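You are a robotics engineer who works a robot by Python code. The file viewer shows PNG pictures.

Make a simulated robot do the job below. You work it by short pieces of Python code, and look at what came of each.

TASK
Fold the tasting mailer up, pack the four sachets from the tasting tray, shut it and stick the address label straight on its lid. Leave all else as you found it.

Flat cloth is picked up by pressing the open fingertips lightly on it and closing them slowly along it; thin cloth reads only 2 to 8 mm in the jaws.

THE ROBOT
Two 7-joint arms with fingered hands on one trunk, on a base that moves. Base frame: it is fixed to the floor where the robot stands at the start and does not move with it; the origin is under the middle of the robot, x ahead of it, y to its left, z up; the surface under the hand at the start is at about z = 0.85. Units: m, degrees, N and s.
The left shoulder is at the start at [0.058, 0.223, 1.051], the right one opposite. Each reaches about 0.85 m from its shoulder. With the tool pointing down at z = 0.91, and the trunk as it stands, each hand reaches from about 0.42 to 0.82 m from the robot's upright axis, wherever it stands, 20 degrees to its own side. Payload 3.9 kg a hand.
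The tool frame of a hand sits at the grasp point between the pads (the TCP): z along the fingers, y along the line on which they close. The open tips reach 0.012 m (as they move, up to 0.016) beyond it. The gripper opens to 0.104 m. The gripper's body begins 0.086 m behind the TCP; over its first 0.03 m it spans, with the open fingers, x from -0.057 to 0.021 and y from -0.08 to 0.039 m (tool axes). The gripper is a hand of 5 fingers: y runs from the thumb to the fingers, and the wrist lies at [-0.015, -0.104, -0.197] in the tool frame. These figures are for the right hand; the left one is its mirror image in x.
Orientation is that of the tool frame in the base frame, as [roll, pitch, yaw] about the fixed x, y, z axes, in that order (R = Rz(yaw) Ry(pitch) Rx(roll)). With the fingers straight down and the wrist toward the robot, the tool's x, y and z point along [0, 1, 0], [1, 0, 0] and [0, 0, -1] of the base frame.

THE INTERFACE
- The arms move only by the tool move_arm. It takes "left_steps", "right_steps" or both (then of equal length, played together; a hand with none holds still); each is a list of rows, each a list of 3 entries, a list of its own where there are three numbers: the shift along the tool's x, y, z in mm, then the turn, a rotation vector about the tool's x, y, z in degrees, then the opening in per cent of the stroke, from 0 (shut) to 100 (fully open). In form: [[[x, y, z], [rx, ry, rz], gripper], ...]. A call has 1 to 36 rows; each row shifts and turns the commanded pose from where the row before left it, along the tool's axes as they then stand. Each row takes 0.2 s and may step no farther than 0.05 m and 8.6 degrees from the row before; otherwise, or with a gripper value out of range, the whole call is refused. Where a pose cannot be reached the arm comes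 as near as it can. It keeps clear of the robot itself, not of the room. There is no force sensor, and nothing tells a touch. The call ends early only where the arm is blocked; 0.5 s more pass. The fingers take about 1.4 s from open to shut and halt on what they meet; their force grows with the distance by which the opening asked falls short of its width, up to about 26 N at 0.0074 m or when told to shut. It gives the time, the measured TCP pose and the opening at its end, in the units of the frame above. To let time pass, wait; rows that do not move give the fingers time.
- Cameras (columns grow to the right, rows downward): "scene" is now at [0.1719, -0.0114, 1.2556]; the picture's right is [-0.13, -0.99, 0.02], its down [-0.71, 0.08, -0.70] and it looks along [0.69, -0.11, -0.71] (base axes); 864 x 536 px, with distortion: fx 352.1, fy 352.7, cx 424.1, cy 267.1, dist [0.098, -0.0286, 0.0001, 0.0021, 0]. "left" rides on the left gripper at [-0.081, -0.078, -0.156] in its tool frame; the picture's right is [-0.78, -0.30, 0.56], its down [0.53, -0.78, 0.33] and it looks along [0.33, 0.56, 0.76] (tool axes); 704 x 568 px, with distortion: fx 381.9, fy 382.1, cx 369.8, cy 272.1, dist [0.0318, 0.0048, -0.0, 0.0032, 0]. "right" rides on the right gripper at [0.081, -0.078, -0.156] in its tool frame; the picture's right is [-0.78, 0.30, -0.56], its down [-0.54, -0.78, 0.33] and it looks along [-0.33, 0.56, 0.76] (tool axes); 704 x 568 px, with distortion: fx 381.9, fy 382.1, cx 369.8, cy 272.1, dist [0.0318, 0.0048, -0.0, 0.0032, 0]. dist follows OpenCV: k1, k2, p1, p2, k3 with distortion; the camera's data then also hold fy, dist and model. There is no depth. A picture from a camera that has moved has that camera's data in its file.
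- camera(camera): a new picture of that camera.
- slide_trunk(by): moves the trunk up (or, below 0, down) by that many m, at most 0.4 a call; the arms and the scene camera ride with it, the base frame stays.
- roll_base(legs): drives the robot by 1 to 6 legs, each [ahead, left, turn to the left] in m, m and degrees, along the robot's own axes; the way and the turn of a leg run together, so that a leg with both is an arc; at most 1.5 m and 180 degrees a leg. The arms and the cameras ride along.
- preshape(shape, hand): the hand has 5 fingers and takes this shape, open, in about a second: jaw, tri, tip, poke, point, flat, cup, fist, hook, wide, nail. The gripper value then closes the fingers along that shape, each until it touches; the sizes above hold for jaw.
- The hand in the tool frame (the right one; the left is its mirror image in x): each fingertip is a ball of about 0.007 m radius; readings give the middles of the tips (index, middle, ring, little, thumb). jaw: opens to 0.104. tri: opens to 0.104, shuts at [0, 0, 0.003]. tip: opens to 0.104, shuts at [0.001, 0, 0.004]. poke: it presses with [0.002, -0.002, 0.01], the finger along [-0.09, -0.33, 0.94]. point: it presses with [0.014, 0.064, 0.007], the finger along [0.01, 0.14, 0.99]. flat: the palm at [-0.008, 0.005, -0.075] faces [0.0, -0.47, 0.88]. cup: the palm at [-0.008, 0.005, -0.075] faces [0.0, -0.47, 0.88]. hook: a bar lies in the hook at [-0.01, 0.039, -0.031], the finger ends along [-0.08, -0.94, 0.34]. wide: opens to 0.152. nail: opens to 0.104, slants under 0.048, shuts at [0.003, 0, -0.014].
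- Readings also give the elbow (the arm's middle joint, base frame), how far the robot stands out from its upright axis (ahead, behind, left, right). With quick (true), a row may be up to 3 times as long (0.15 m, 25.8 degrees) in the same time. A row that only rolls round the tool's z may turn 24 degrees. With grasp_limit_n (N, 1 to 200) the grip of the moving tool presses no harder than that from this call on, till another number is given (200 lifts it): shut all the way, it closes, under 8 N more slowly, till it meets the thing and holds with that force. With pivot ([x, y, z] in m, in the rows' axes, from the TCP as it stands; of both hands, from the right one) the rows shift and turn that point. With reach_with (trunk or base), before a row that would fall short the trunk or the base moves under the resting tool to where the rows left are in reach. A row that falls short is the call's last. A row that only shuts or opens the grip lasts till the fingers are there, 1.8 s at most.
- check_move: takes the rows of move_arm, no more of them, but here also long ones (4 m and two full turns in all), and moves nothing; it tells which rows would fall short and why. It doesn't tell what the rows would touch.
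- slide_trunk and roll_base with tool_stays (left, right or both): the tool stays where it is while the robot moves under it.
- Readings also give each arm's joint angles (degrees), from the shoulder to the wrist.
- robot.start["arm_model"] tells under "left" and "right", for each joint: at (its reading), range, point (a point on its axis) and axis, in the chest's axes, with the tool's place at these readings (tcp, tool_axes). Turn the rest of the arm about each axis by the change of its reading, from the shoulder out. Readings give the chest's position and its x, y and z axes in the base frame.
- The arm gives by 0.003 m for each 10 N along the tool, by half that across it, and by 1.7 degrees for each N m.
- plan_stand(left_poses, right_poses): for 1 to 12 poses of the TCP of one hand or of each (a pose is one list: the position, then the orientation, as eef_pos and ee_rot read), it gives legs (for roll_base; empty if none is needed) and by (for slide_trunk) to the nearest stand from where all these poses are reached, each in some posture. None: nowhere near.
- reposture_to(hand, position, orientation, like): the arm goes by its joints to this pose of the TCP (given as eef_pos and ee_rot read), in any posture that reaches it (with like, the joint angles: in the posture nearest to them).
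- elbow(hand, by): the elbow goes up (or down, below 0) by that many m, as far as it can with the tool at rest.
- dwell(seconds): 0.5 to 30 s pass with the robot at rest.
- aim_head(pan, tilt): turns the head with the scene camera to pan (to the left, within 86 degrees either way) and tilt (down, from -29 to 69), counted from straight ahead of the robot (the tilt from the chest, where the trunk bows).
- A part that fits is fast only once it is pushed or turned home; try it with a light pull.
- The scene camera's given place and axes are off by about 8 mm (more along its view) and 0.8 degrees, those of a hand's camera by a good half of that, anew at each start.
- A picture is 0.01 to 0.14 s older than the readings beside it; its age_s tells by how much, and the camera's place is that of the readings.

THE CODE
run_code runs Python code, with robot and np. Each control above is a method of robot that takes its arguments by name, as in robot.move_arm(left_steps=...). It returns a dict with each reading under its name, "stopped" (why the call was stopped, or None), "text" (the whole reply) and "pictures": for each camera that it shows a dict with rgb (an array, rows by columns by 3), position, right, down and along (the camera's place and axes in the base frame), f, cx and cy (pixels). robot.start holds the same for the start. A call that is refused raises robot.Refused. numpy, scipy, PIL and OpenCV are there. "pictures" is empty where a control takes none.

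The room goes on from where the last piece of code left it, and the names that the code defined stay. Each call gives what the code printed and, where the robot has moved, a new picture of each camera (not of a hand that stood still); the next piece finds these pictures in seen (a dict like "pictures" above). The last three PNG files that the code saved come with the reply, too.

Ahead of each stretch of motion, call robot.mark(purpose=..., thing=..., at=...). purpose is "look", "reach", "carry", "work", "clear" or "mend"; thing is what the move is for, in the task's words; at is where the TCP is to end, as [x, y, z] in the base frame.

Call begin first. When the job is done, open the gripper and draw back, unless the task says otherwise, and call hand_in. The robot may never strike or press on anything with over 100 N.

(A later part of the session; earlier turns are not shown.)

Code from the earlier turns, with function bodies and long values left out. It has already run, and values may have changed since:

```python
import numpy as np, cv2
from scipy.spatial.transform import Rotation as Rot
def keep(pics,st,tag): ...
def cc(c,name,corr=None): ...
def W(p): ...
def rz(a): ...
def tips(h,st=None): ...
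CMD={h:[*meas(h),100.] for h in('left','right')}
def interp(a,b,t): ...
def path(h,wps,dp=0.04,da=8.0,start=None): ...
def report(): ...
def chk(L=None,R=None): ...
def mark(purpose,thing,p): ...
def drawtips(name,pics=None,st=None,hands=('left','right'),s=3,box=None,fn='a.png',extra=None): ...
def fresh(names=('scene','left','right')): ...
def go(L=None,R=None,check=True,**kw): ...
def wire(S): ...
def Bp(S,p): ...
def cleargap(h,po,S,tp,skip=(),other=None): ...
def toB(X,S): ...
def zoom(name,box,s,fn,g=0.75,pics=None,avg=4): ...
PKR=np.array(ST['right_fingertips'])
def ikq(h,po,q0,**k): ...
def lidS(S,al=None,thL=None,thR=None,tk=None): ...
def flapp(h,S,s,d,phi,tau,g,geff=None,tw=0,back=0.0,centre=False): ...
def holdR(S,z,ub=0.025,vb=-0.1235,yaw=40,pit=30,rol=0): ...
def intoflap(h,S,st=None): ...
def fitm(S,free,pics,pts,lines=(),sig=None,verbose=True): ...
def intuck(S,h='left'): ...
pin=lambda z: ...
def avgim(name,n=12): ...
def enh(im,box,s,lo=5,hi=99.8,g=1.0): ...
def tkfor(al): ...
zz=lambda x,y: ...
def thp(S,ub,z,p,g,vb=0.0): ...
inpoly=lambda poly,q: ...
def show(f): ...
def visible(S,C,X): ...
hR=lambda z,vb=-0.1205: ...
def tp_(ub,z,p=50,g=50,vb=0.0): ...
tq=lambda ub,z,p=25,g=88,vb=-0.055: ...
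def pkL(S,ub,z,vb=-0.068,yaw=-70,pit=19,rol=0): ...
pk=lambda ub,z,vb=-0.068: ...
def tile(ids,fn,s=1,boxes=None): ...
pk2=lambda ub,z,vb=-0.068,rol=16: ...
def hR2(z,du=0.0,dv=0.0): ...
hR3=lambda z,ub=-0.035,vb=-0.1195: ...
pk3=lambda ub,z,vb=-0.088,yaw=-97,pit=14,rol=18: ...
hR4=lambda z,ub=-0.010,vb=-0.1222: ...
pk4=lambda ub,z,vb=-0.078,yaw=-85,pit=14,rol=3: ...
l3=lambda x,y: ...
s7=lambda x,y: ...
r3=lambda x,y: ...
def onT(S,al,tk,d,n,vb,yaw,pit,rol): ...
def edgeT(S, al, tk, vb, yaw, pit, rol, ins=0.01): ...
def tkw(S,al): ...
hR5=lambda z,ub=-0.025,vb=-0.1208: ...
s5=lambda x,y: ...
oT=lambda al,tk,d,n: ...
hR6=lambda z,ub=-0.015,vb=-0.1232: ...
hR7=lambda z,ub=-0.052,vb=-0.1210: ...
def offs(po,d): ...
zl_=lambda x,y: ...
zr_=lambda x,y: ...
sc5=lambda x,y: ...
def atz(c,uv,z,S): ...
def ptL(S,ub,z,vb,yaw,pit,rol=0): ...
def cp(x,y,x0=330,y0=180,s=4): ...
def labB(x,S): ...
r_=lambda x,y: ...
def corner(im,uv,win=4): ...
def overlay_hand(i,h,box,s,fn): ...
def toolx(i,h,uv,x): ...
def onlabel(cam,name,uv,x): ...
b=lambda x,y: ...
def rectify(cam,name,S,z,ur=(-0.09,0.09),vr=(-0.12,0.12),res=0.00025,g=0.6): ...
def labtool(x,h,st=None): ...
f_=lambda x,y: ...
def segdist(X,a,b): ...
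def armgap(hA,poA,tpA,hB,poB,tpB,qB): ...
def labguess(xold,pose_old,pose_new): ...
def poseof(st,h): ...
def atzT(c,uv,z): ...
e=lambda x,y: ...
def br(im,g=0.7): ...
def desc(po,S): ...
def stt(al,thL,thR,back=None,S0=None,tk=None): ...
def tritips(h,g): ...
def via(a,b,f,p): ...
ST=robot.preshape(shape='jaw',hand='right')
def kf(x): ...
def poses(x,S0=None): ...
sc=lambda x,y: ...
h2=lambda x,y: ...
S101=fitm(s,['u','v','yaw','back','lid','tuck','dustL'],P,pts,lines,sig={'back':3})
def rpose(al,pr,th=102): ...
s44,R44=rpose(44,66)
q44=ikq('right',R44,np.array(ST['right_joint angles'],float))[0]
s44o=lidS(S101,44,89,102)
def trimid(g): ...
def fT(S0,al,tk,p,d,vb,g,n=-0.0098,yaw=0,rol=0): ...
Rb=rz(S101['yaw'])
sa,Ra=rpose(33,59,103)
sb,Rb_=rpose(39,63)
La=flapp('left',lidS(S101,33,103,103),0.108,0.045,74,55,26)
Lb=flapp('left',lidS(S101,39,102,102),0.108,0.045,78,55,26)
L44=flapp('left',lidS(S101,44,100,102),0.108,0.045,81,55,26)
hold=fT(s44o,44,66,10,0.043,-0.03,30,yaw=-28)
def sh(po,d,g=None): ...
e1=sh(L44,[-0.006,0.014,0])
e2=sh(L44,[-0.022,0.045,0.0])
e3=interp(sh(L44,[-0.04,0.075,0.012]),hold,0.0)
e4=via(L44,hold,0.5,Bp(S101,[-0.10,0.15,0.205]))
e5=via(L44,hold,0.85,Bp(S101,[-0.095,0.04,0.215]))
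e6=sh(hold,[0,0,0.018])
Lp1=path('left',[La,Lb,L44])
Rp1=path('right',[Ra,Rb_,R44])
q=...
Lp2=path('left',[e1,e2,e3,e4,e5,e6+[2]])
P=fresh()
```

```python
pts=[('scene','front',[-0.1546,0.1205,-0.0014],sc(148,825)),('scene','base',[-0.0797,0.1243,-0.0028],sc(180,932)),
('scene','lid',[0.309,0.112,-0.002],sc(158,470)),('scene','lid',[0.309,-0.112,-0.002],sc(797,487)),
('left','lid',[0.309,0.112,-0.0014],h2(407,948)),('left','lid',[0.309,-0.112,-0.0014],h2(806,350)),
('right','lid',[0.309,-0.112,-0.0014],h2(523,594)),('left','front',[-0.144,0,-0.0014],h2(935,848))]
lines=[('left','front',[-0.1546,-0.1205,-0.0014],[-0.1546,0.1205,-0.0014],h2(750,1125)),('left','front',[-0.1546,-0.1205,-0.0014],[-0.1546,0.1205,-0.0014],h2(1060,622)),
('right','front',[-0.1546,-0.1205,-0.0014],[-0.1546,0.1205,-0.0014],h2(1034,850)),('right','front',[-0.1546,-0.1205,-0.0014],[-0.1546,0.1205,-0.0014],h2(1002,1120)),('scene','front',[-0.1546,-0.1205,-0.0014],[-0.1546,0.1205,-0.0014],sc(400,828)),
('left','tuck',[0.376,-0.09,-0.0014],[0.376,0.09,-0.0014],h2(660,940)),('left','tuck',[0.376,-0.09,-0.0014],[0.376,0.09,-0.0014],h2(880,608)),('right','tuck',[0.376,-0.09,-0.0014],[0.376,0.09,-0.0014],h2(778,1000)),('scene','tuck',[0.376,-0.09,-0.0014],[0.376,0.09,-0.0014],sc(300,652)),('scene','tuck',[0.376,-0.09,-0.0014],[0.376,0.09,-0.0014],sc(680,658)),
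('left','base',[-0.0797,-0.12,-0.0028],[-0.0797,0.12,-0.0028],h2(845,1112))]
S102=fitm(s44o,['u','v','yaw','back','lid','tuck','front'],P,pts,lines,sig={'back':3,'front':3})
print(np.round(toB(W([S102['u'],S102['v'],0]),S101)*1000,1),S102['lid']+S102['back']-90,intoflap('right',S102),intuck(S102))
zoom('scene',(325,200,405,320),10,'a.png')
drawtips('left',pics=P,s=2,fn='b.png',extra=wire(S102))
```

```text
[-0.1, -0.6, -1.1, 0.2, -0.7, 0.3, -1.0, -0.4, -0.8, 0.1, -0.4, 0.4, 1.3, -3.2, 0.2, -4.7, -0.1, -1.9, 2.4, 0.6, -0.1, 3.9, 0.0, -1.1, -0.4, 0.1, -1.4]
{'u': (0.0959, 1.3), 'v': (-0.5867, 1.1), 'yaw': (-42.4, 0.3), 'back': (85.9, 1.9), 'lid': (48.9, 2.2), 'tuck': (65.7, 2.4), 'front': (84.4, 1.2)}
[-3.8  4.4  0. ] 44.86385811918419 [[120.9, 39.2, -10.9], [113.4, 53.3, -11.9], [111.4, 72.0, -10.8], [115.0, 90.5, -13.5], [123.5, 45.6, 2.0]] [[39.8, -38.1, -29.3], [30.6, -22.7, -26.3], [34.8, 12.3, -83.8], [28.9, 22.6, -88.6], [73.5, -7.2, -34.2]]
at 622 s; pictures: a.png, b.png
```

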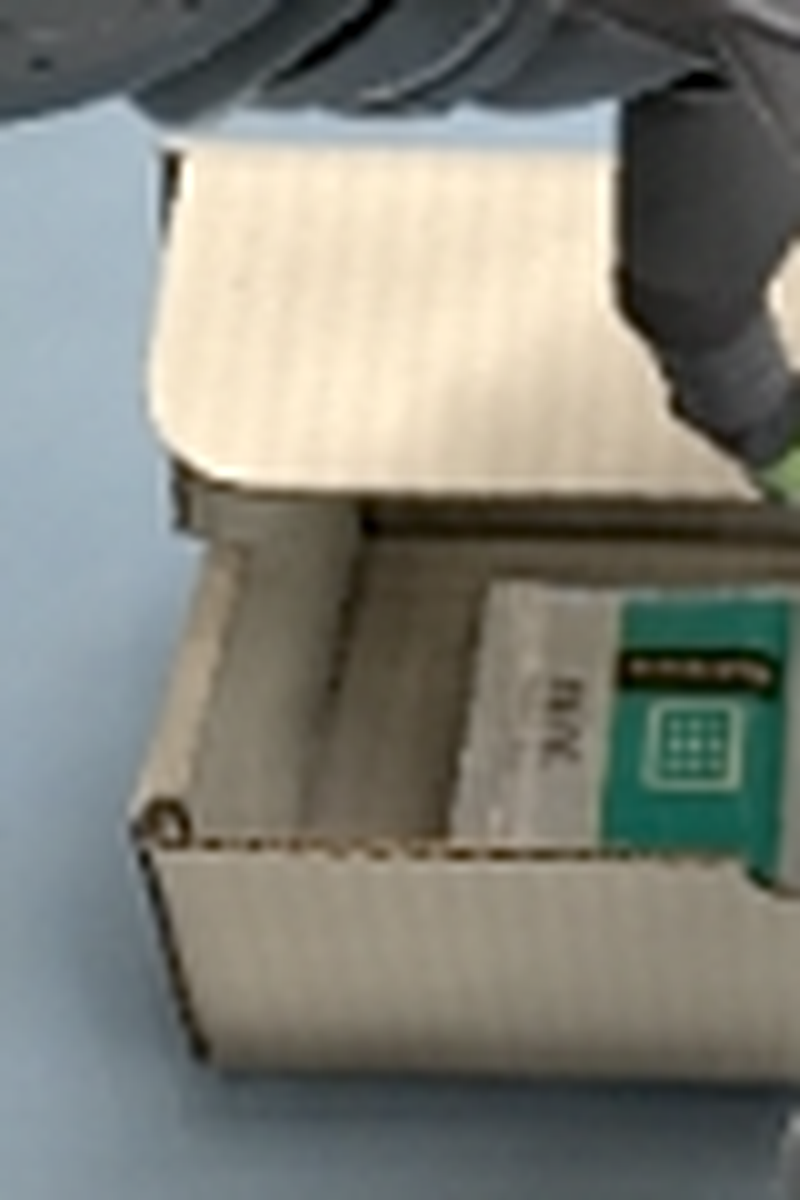

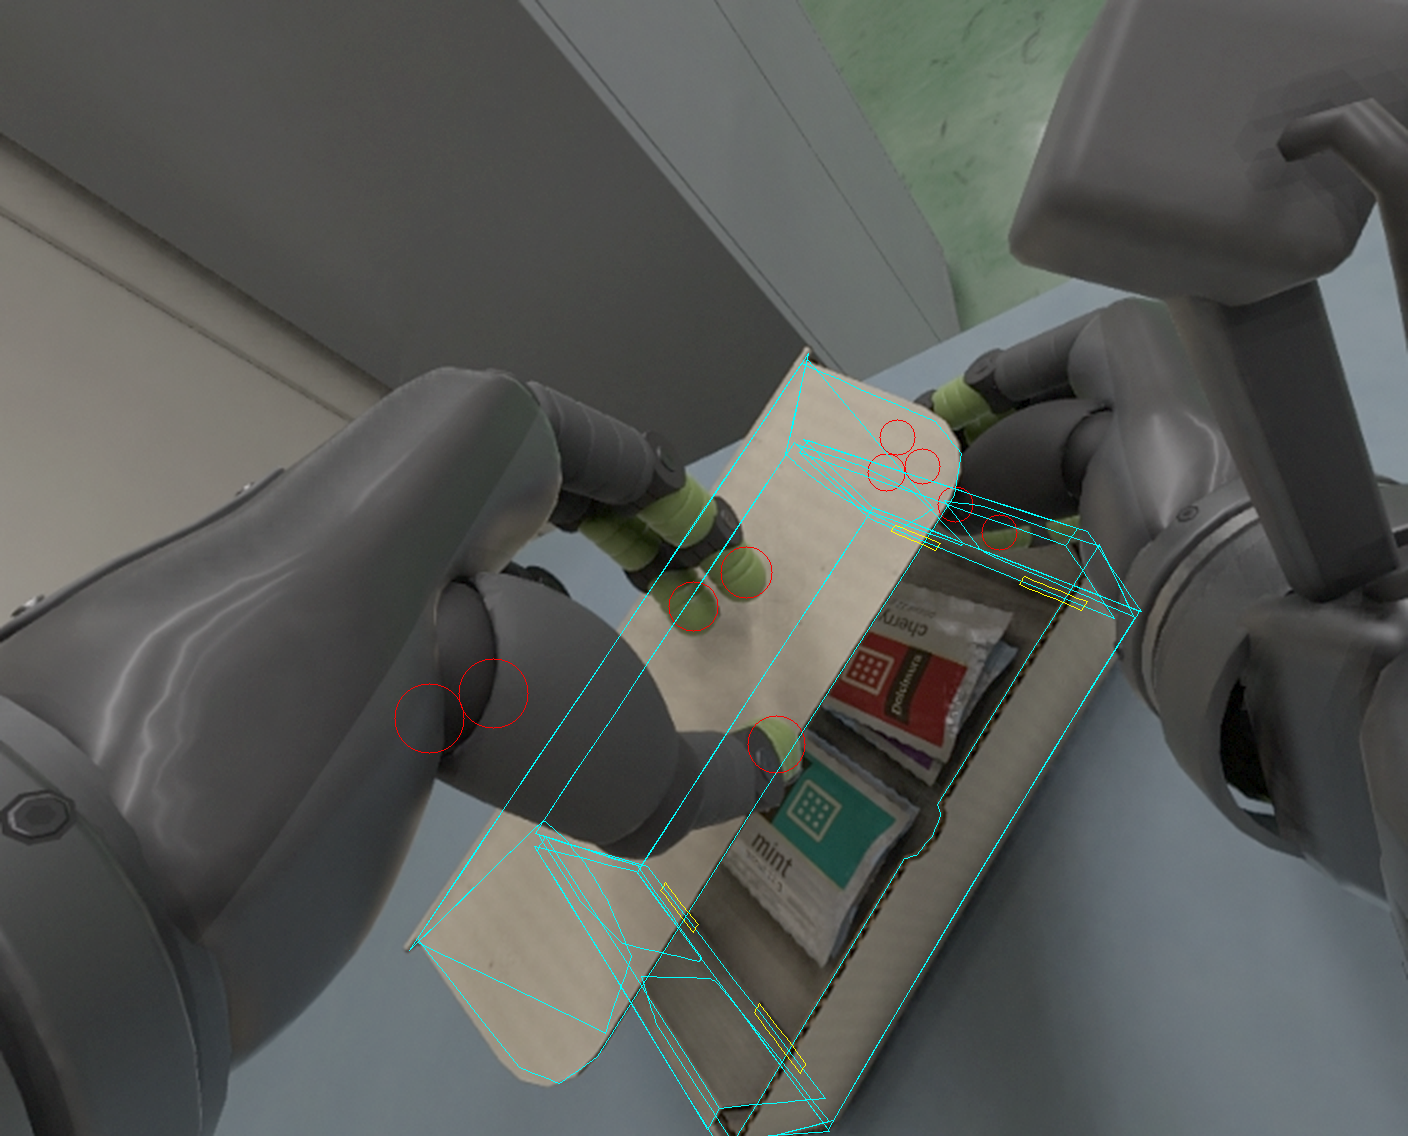

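```python
S102['dustL']=89; Rb=rz(S102['yaw'])
s45=lidS(S102,45,89,90,70)
hold=fT(s45,45,68,12,0.043,-0.03,30,yaw=-30,n=-0.0108)
R44=CMD['right'][:]
HR=holdR(S102,0.0745,-0.012,-0.122,8,28,22); HRup=holdR(S102,0.115,-0.015,-0.165,8,28,22)
x1=sh(R44,[-0.002,-0.006,0],16); x2=sh(R44,[-0.032,-0.014,-0.003],18); x3=sh(R44,[-0.05,-0.06,0.0],25)
x4=via(x3,HRup,1.0,HRup[0]+Rb@np.array([-0.03,-0.015,0.0])); x4[2]=25
Rp=path('right',[x1,x2+[2],x3+[2],x4]); q2=np.array(ST['right_joint angles'],float)
for b_ in Rp:
    k=ikq('right',b_,q2); q2=k[0]
    print(desc(b_,S102)[:22],np.round(q2).astype(int).tolist(),np.round(k[2],2),cleargap('right',b_,s45,'jaw'),armgap('left',hold,tritips('left',30),'right',b_,'jaw',q2))
print('poke at x4',cleargap('right',x4,s45,PKR),'HR',[cleargap('right',holdR(S102,0.083,-0.012,-0.122,8,28,22),lidS(S102,a_,89,90,100),PKR,skip=[('index3','stripR'),('index3','outR'),('index3','inR')]) for a_ in (45,60,75,90)])
qH=ikq('right',HR,q2); print(np.round(qH[0]),qH[1],np.round(qH[2],2),qH[4]); qH=qH[0]
q=np.array(ST['left_joint angles'],float)
KT=[(45,68,12,30,-30,-0.03),(47,80,28,30,-22,-0.032),(50,92,44,32,-15,-0.034),(54,102,55,34,-10,-0.035),(61.5,106,54,42,-10,-0.035)]
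for al,tk,p_,g,yw,vb in KT:
    a=fT(s45,al,tk,p_,0.043,vb,g,yaw=yw,n=-0.008); k=ikq('left',a,q); q=k[0]
    print(al,tk,desc(a,S102)[:22],np.round(q).astype(int).tolist(),round(k[4]),np.round(k[2],2),np.round(k[3],2),cleargap('left',a,lidS(s45,al,None,None,tk),tritips('left',g),skip=[('index3','tuck'),('middle3','tuck')]),armgap('left',a,tritips('left',g),'right',HR,PKR,qH))
```

```text
p [-38, -116, 127] x [ [34, 6, -48, 98, -34, -92, 158] [-0.4  -0.53  0.09] (1, 'thumb1|tuck') ((38, np.str_('camera'), np.str_('camera')), (47, np.str_('camera')))
p [-53, -120, 126] x [ [25, -1, -39, 101, -43, -86, 148] [-0.41 -0.48  0.07] (4, 'little3|stripR') ((34, np.str_('camera'), np.str_('camera')), (51, np.str_('camera')))
p [-68, -124, 124] x [ [19, -5, -34, 105, -48, -82, 143] [-0.42 -0.44  0.05] (10, 'little3|front') ((32, np.str_('camera'), np.str_('camera')), (58, np.str_('camera')))
p [-77, -147, 126] x [ [16, -3, -32, 109, -47, -81, 140] [-0.44 -0.44  0.05] (25, 'thumb3|dustR') ((49, np.str_('camera'), np.str_('camera')), (67, np.str_('camera')))
p [-86, -170, 127] x [ [13, -2, -29, 113, -46, -80, 138] [-0.45 -0.43  0.04] (44, 'thumb3|dustR') ((68, np.str_('camera'), np.str_('camera')), (80, np.str_('camera')))
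p [-83, -171, 127] x [ [13, 1, -28, 114, -43, -75, 132] [-0.47 -0.44  0.04] (43, 'thumb3|dustR') ((70, np.str_('camera'), np.str_('camera')), (94, np.str_('camera')))
p [-80, -172, 126] x [ [12, 4, -28, 115, -40, -71, 126] [-0.48 -0.46  0.04] (43, 'thumb3|dustR') ((72, np.str_('camera'), np.str_('camera')), (106, np.str_('camera')))
p [-77, -173, 125] x [ [12, 7, -27, 116, -36, -67, 119] [-0.49 -0.47  0.04] (43, 'thumb3|dustR') ((75, np.str_('camera'), np.str_('camera')), (119, np.str_('camera')))
p [-74, -174, 124] x [ [12, 10, -26, 116, -31, -63, 112] [-0.5  -0.48  0.04] (43, 'thumb3|dustR') ((78, np.str_('camera'), np.str_('camera')), (130, np.str_('camera')))
p [-71, -175, 123] x [ [12, 13, -25, 116, -26, -59, 105] [-0.51 -0.49  0.05] (44, 'thumb3|dustR') ((82, np.str_('camera'), np.str_('camera')), (141, np.str_('camera')))
p [-67, -176, 122] x [ [13, 16, -25, 116, -20, -56, 98] [-0.52 -0.51  0.05] (45, 'thumb3|stripR') ((86, np.str_('camera'), np.str_('camera')), (152, np.str_('camera')))
p [-64, -177, 121] x [ [15, 19, -24, 116, -14, -53, 91] [-0.53 -0.53  0.06] (45, 'thumb3|stripR') ((91, np.str_('camera'), np.str_('camera')), (162, np.str_('camera')))
p [-61, -178, 121] x [ [16, 23, -25, 115, -7, -50, 83] [-0.54 -0.55  0.07] (46, 'thumb3|outR') ((95, np.str_('camera'), np.str_('camera')), (170, np.str_('camera')))
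p [-58, -179, 120] x [ [19, 27, -26, 114, 0, -48, 76] [-0.54 -0.57  0.08] (47, 'thumb3|outR') ((100, np.str_('camera'), np.str_('camera')), (179, np.str_('camera')))
p [-55, -180, 119] x [ [22, 31, -28, 112, 7, -46, 68] [-0.55 -0.59  0.1 ] (49, 'thumb3|outR') ((106, np.str_('camera'), np.str_('camera')), (186, np.str_('camera')))
p [-51, -182, 118] x [ [26, 35, -31, 110, 14, -44, 62] [-0.55 -0.61  0.12] (52, 'thumb3|outR') ((111, np.str_('camera'), np.str_('camera')), (192, np.str_('camera')))
p [-48, -183, 117] x [ [31, 39, -36, 108, 22, -41, 55] [-0.55 -0.64  0.14] (54, 'index3|dustR') ((116, np.str_('camera'), np.str_('camera')), (198, np.str_('camera')))
p [-45, -184, 116] x [ [36, 42, -41, 106, 30, -39, 47] [-0.55 -0.66  0.16] (52, 'index3|dustR') ((121, np.str_('camera'), np.str_('camera')), (202, np.str_('camera')))
poke at x4 (58, 'index3|dustR') HR [(0, 'index3|dustR'), (0, 'index3|dustR'), (0, 'index3|dustR'), (3, 'index3|dustR')]
[ 40.  31. -48.  94.  21. -36.  51.] 6.120853107721603e-06 [-0.49 -0.64  0.14] 49.92606278089269
45 68 p [-87, -19, 174] x [0 [74, 33, -71, 105, 48, -64, 41] 39 [ 0.07 -0.12  0.28] [-0.01 -0.4   0.34] (5, 'middle2|tuck') ((99, np.str_('index2'), np.str_('palm')), (167, np.str_('index2')))
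47 80 p [-87, -24, 154] x [0 [64, 34, -73, 114, 16, -60, 62] 30 [ 0.06 -0.09  0.24] [-0.05 -0.37  0.28] (5, 'middle2|tuck') ((80, np.str_('camera'), np.str_('camera')), (146, np.str_('camera')))
50 92 p [-85, -29, 132] x [0 [51, 31, -74, 114, -19, -60, 77] 30 [ 0.03 -0.09  0.18] [-0.09 -0.36  0.2 ] (5, 'middle2|tuck') ((66, np.str_('camera'), np.str_('camera')), (123, np.str_('camera')))
54 102 p [-82, -32, 112] x [0 [37, 26, -68, 107, -45, -57, 83] 37 [-0.02 -0.08  0.12] [-0.11 -0.37  0.14] (5, 'middle2|tuck') ((68, np.str_('palm'), np.str_('camera')), (113, np.str_('camera')))
61.5 106 p [-88, -32, 87] x [0. [32, 24, -65, 106, -48, -54, 83] 38 [-0.04 -0.07  0.1 ] [-0.11 -0.37  0.12] (3, 'middle2|tuck') ((75, np.str_('palm'), np.str_('camera')), (123, np.str_('camera')))
at 622 s; pictures: none, as the robot has not moved
```

```python
x3=sh(R44,[-0.045,-0.055,0.0],25)
x4=[HRup[0]+Rb@np.array([-0.02,-0.008,0.0]),HRup[1],25]
Lp=path('left',[hold+[3]])
Rp=[R44]*3+path('right',[[R44[0],R44[1],8],x1,x2+[2],x3+[2],x4],da=8.4)
Lp=Lp+[hold]*(len(Rp)-len(Lp))
mark('work','tasting mailer',hold[0])
go(L=Lp,R=Rp,quiet=True,grasp_limit_n=200)
mark('reach','tasting mailer',HR[0])
ST=robot.preshape(shape='poke',hand='right'); CMD['right'][2]=0
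report()
P=fresh(); keep(P,ST,'tuck held2')
drawtips('left',pics=P,s=2,fn='a.png',extra=wire(s45))
drawtips('right',pics=P,s=2,fn='b.png',extra=wire(s45))
drawtips('scene',pics=P,s=5,box=(310,120,570,330),fn='c.png',extra=wire(s45))
```

```text
left tri p [ 0.0192 -0.5419  0.176 ] err mm [ 0.9 -0.6 -0.4] rot [ 0.1 -0.2 -0.2] w 0.0292 elbow [ 0.06 -0.12  0.26] q [69.9, 31.1, -64.6, 105.4, 46.6, -67.9, 37.8]
   tips tool [[-9.0, 22.1, 4.2], [8.7, 23.1, 4.3], [25.9, -7.3, -54.7], [36.6, -8.3, -61.6], [-0.4, -23.1, 3.6]]
   tips bench [[17.5, -566.0, 176.5], [34.6, -561.6, 176.5], [38.4, -516.4, 227.9], [47.9, -510.8, 234.4], [12.1, -521.2, 167.7]]
right poke p [-0.0487 -0.6935  0.1182] err mm [ 0.5 -0.   1.9] rot [ 0.1 -0.2 -0. ] w 0.0 elbow [-0.54 -0.71  0.26] q [62.4, 50.7, -76.4, 104.1, 17.0, -31.5, 80.5]
   tips tool [[0.9, 6.8, 4.9], [-9.7, -2.3, -44.8], [-25.1, -7.0, -50.3], [-38.5, -8.7, -53.3], [11.6, 0.4, -39.0]]
   tips bench [[-40.6, -695.8, 117.7], [-79.6, -703.5, 150.7], [-92.0, -714.8, 148.0], [-100.0, -725.7, 145.3], [-66.2, -686.0, 154.2]]
at 630 s; pictures: scene, right, left, a.png, b.png, c.png
```

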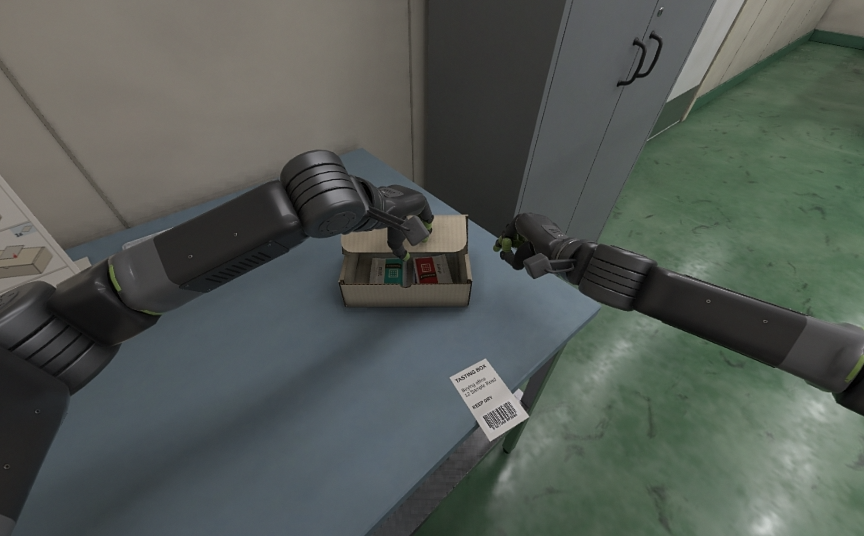

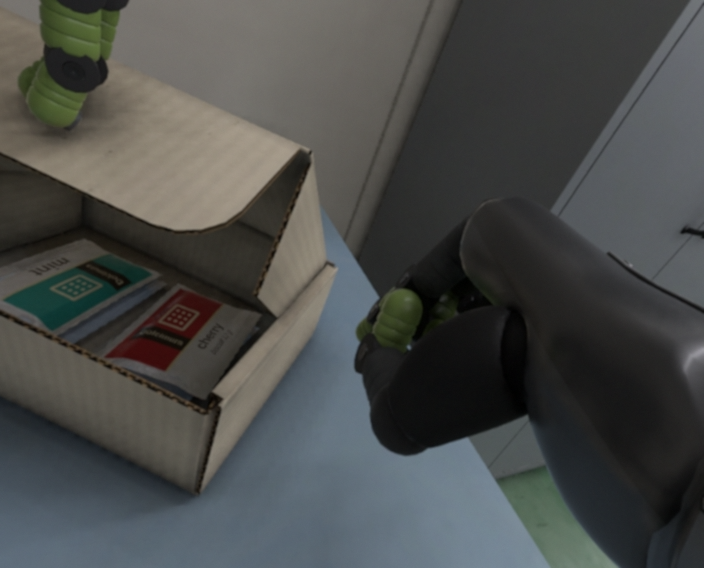

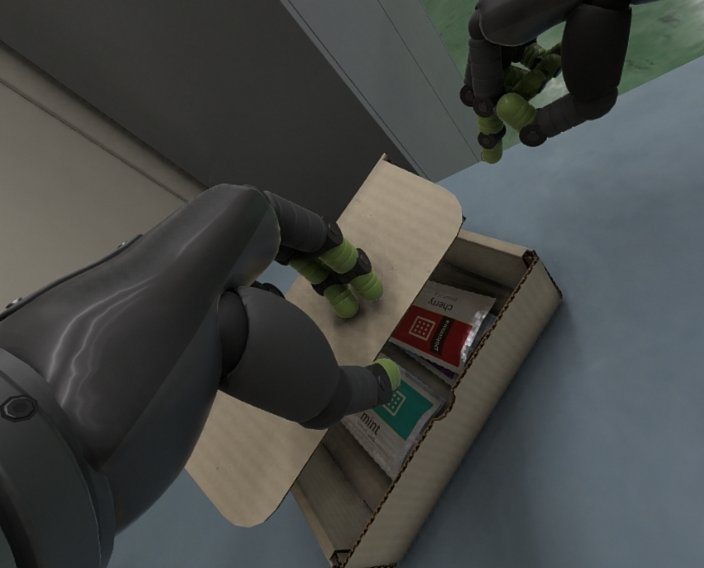

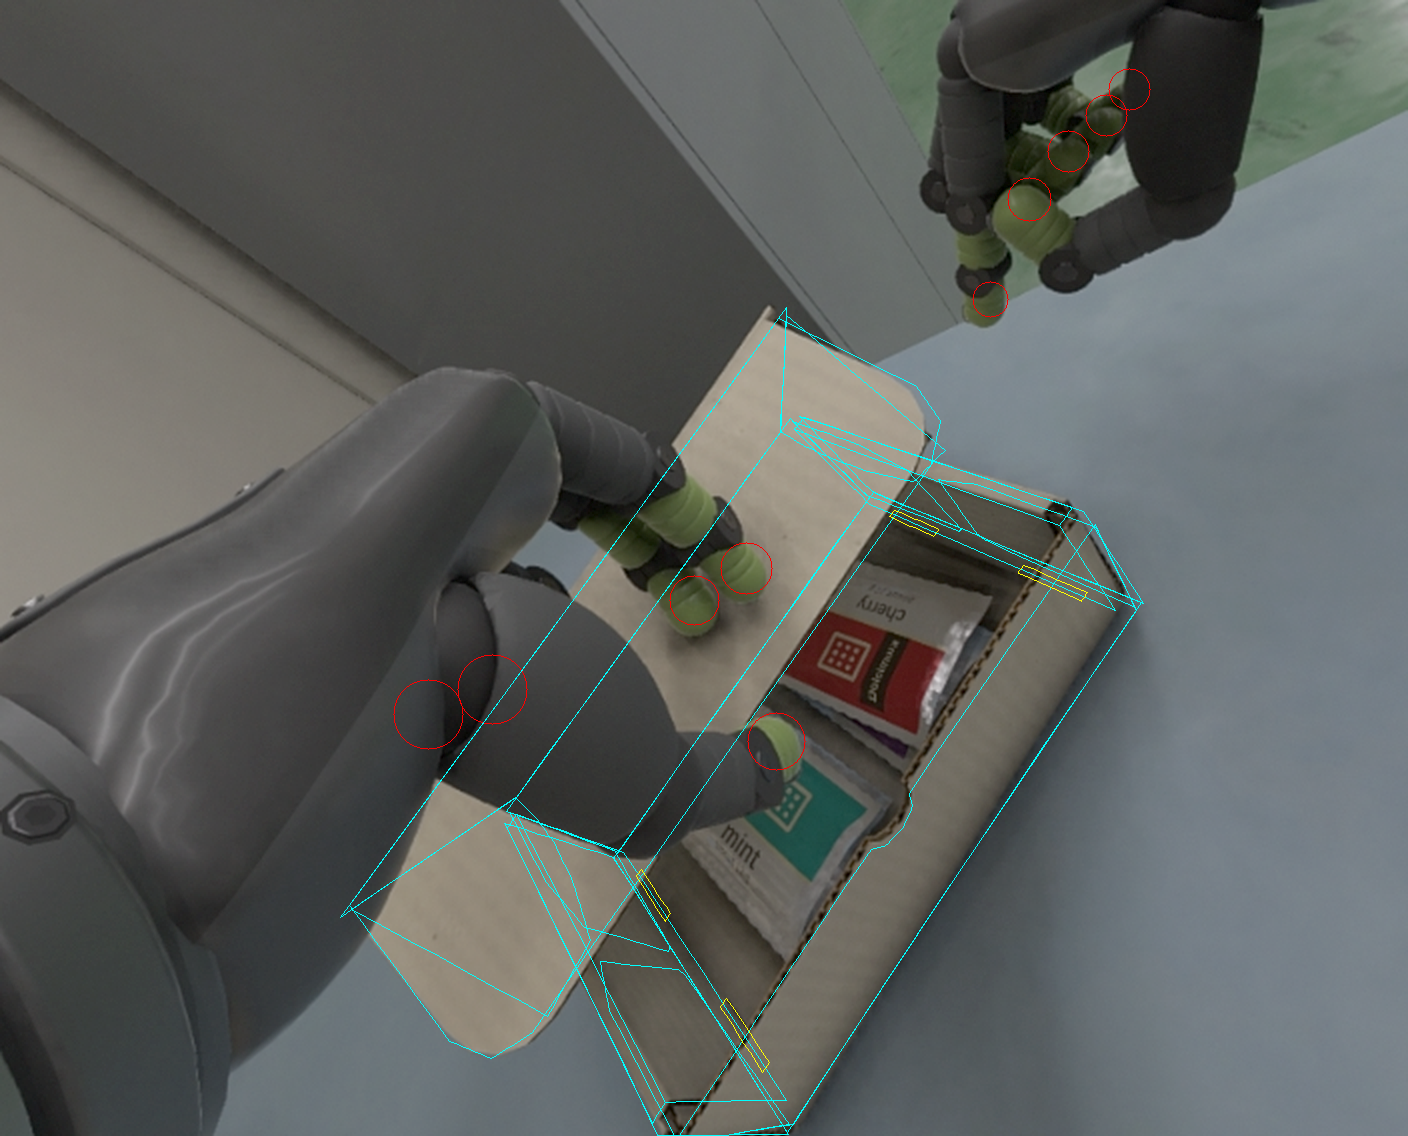

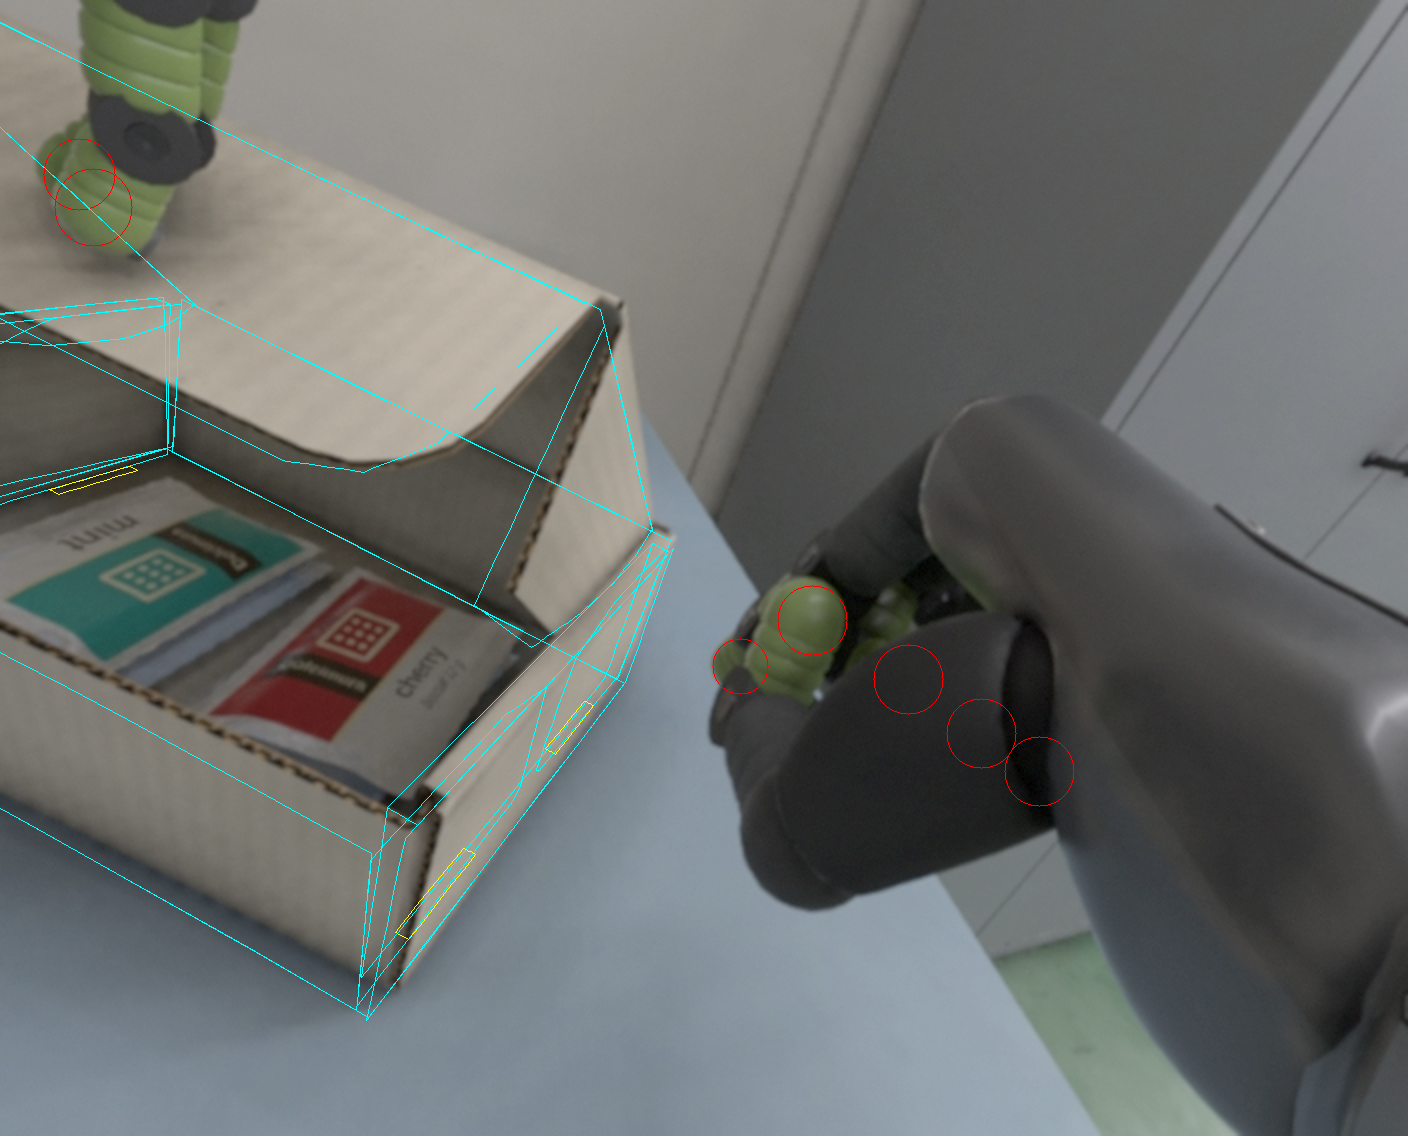

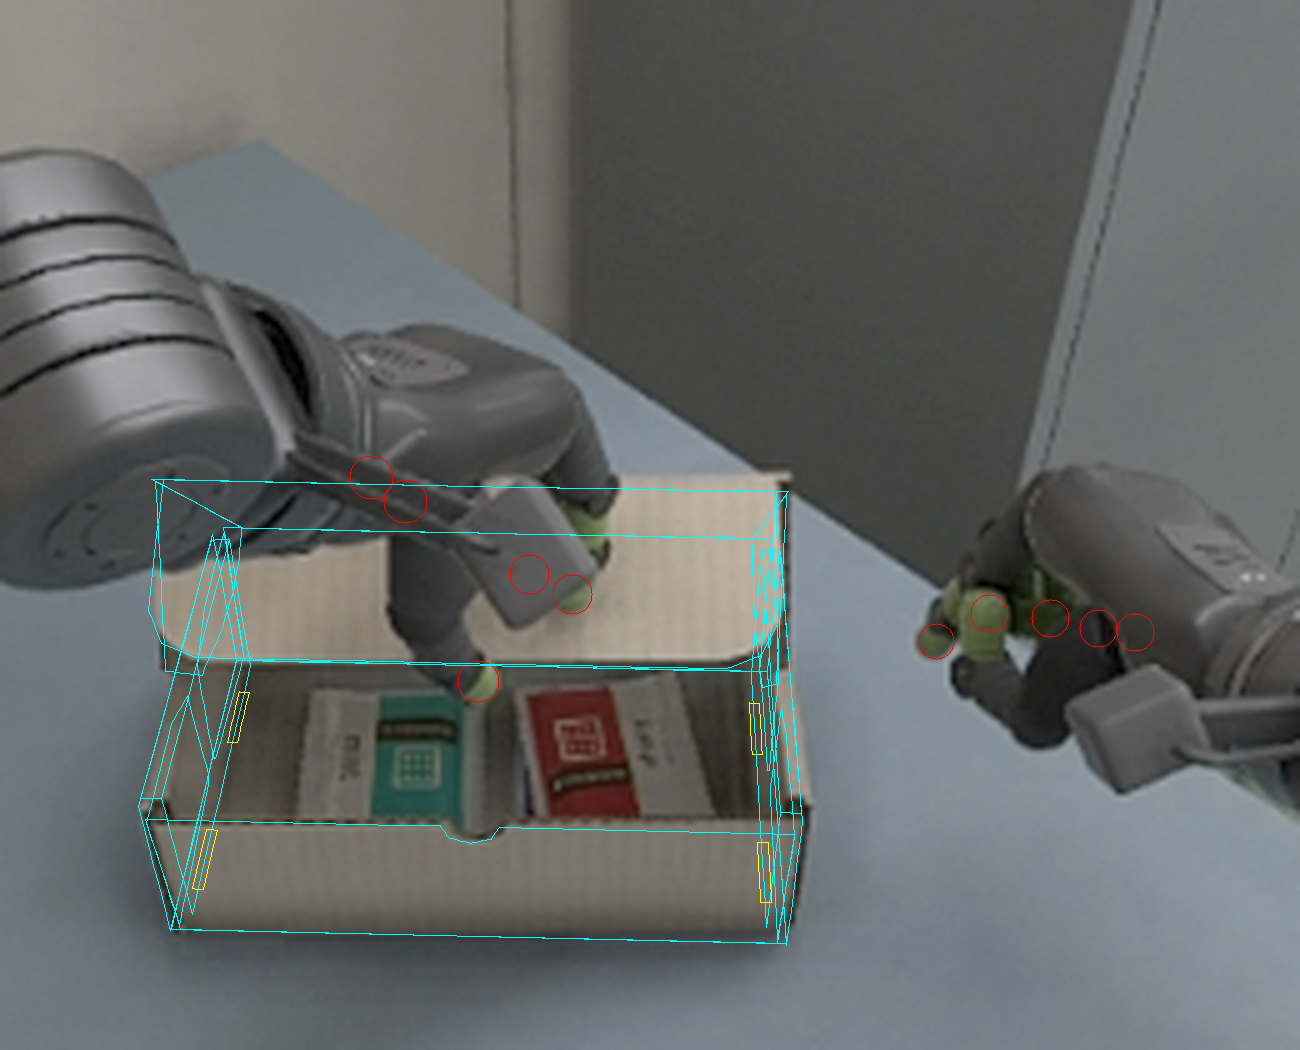

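```python
FRT=([-0.1546,-0.1205,-0.0014],[-0.1546,0.1205,-0.0014]); TKE=([0.376,-0.09,-0.0014],[0.376,0.09,-0.0014])
pts=[('scene','front',[-0.1546,0.1205,-0.0014],sc(150,820)),('scene','front',[-0.1546,-0.1205,-0.0014],sc(806,822)),('scene','base',[-0.0797,0.1243,-0.0028],sc(178,927)),('scene','base',[-0.0797,-0.1243,-0.0028],sc(795,932)),
('scene','lid',[0.309,-0.112,-0.002],sc(790,474)),
('left','lid',[0.309,-0.112,-0.0014],h2(768,309)),('left','front',[-0.144,0,-0.0014],h2(899,832)),('left','base',[-0.0797,-0.1243,-0.0028],h2(1123,592)),('left','front',[-0.1546,-0.1205,-0.0014],h2(1072,510)),
('right','lid',[0.309,-0.112,-0.0014],h2(620,302)),('right','front',[-0.1546,-0.1205,-0.0014],h2(425,830)),('right','base',[-0.0797,-0.1243,-0.0028],h2(397,990)),('right','dustR',[0.28,-0.1786,-0.0014],h2(512,590)),('right','back',[0.1545,-0.1205,-0.0014],h2(668,530))]
lines=[('left','front',*FRT,h2(690,1125)),('right','front',*FRT,h2(5,628)),
('left','tuck',*TKE,h2(600,965)),('left','tuck',*TKE,h2(850,575)),('right','tuck',*TKE,h2(100,362)),('right','tuck',*TKE,h2(280,445)),('scene','tuck',*TKE,sc(300,660)),('scene','tuck',*TKE,sc(680,654))]
S103=fitm(s45,['u','v','yaw','back','lid','tuck','front','dustR'],P,pts,lines,sig={'back':3,'front':3})
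print(np.round(toB(W([S103['u'],S103['v'],0]),S102)*1000,1),S103['lid']+S103['back']-90,intuck(S103))
S103R=fitm(S103,['u','v','z'],{'right':P['right']},[p for p in pts if p[0]=='right'],[l for l in lines if l[0]=='right'])
S103L=fitm(S103,['u','v','z'],{'left':P['left']},[p for p in pts if p[0]=='left'],[l for l in lines if l[0]=='left'])
for s_ in (S103R,S103L): print(np.round(toB(W([s_['u'],s_['v'],s_['z']]),S103)*1000,1))
cr=cc(P['right'],'right')
for uv in [h2(545,650),h2(470,735),h2(560,680),h2(447,808),h2(672,545)]: print(np.round(atz(cr,uv,0.0765,S103),1))
drawtips('right',pics=P,s=4,box=(140,120,380,510),fn='b.png',extra=wire(S103))
```

```text
[0.6, 0.4, -1.1, -1.4, 0.1, 1.7, -0.9, -0.7, -0.5, -0.3, 0.3, -2.7, 0.1, -9.5, 0.2, -0.2, 1.1, -0.3, -0.4, 0.1, -5.9, -1.5, 2.5, 1.1, -1.2, 3.6, 0.6, -1.8, 0.0, 0.8, -5.9, -3.8, 0.1, 0.5, 0.7, 1.2]
{'u': (0.1, 0.9), 'v': (-0.5891, 1.0), 'yaw': (-39.9, 0.3), 'back': (86.7, 1.7), 'lid': (48.5, 2.1), 'tuck': (74.7, 2.4), 'front': (85.2, 0.9), 'dustR': (88.8, 1.4)}
[4.6 1.  0. ] 45.21103421362102 [[49.1, -35.2, -19.7], [40.1, -20.8, -14.6], [37.1, 16.4, -72.2], [30.7, 26.7, -76.0], [82.0, -4.2, -28.5]]
[0.4, 0.3, -4.8, -1.9, 3.4, 0.6, -0.3, 3.5, 1.0, -1.8, 0.0, -0.5, -0.0]
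{'u': (0.1001, 1.2), 'v': (-0.5895, 0.7), 'z': (0.0002, 1.1)}
[-0.1, 0.3, 0.1, -5.0, 0.8, 2.8, 1.6, 3.1, 2.6, -3.5, -1.5]
{'u': (0.1001, 1.2), 'v': (-0.5862, 2.4), 'z': (0.0004, 2.6)}
[ 0.4 -0.2  0.2]
[-1.8  2.3  0.4]
[ -18.8 -116.5   76.5]
[ -59.4 -116.6   76.5]
[ -27.6 -126.1   76.5]
[ -80.8 -124.3   76.5]
[  69.6 -127.    76.5]
at 630 s; pictures: b.png
```

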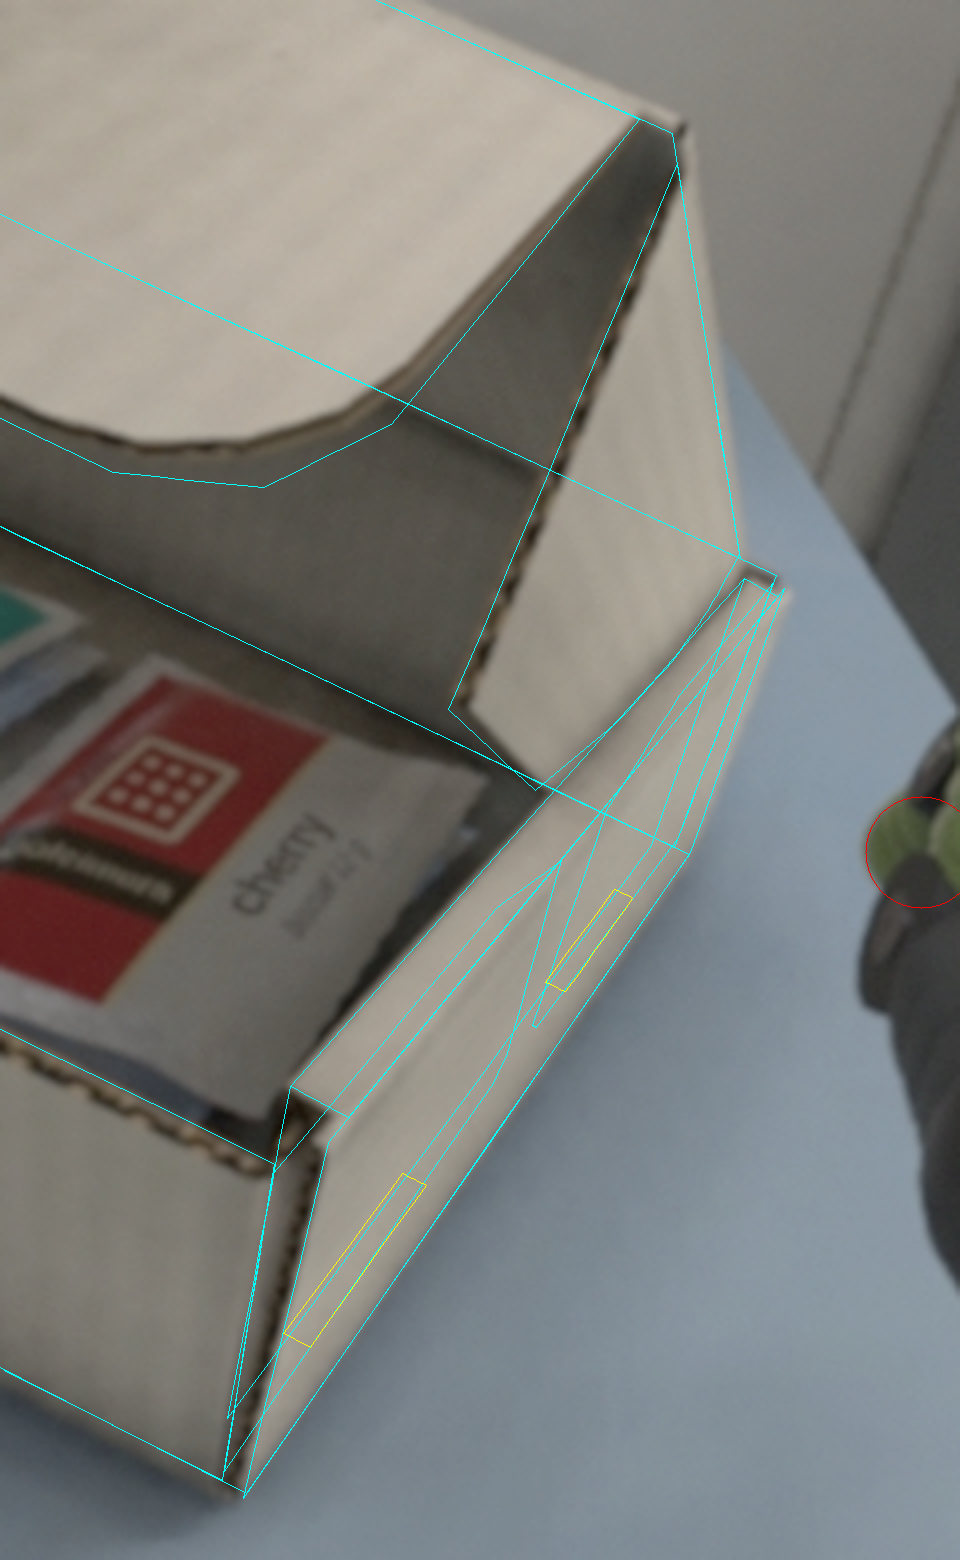

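```python
S=S103; Rb=rz(S['yaw'])
h1=holdR(S,0.097,-0.016,-0.130,8,28,21); h2_=holdR(S,0.087,-0.014,-0.1228,8,28,21); HR=holdR(S,0.076,-0.014,-0.1225,8,28,21)
Rp=path('right',[h1+[3],h2_+[2],HR+[3]])
mark('reach','tasting mailer',HR[0])
go(R=Rp,quiet=True); report()
print(np.round(toB(W(tips('right')),S)[0]*1000,1))
P=fresh(); keep(P,ST,'wall held2')
s_=lidS(S103,None,None,None,71)
drawtips('left',pics=P,s=3,box=(300,80,660,480),fn='a.png',extra=wire(s_))
drawtips('right',pics=P,s=2,fn='b.png',extra=wire(s_))
```

```text
left tri p [ 0.0194 -0.5401  0.1769] err mm [1.1 1.1 0.5] rot [-0.  -0.2 -0.2] w 0.0292 elbow [ 0.06 -0.12  0.26] q [69.9, 31.1, -64.6, 105.3, 46.7, -67.9, 37.7]
   tips tool [[-9.0, 22.1, 4.2], [7.9, 22.0, 4.0], [25.9, -7.3, -54.7], [36.6, -8.3, -61.6], [-0.4, -23.1, 3.6]]
   tips bench [[17.7, -564.2, 177.4], [33.7, -559.0, 177.5], [38.6, -514.5, 228.8], [48.1, -508.9, 235.3], [12.3, -519.4, 168.6]]
right poke p [ 0.009  -0.6769  0.085 ] err mm [ 0.8 -0.1  7.6] rot [-0.6  0.2  0. ] w 0.0 elbow [-0.48 -0.7   0.23] q [61.7, 39.5, -77.7, 92.2, 12.9, -28.3, 80.4]
   tips tool [[1.7, -0.4, 2.5], [-9.4, -3.7, -47.4], [-24.9, -7.0, -54.6], [-37.6, -8.4, -61.0], [6.6, -2.3, -40.9]]
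   tips bench [[10.7, -675.0, 83.3], [-24.0, -686.8, 119.0], [-36.0, -699.4, 118.4], [-45.1, -710.4, 118.9], [-13.7, -672.9, 119.5]]
[ -13.4 -123.2   83.3]
at 632 s; pictures: scene, right, a.png, b.png
```

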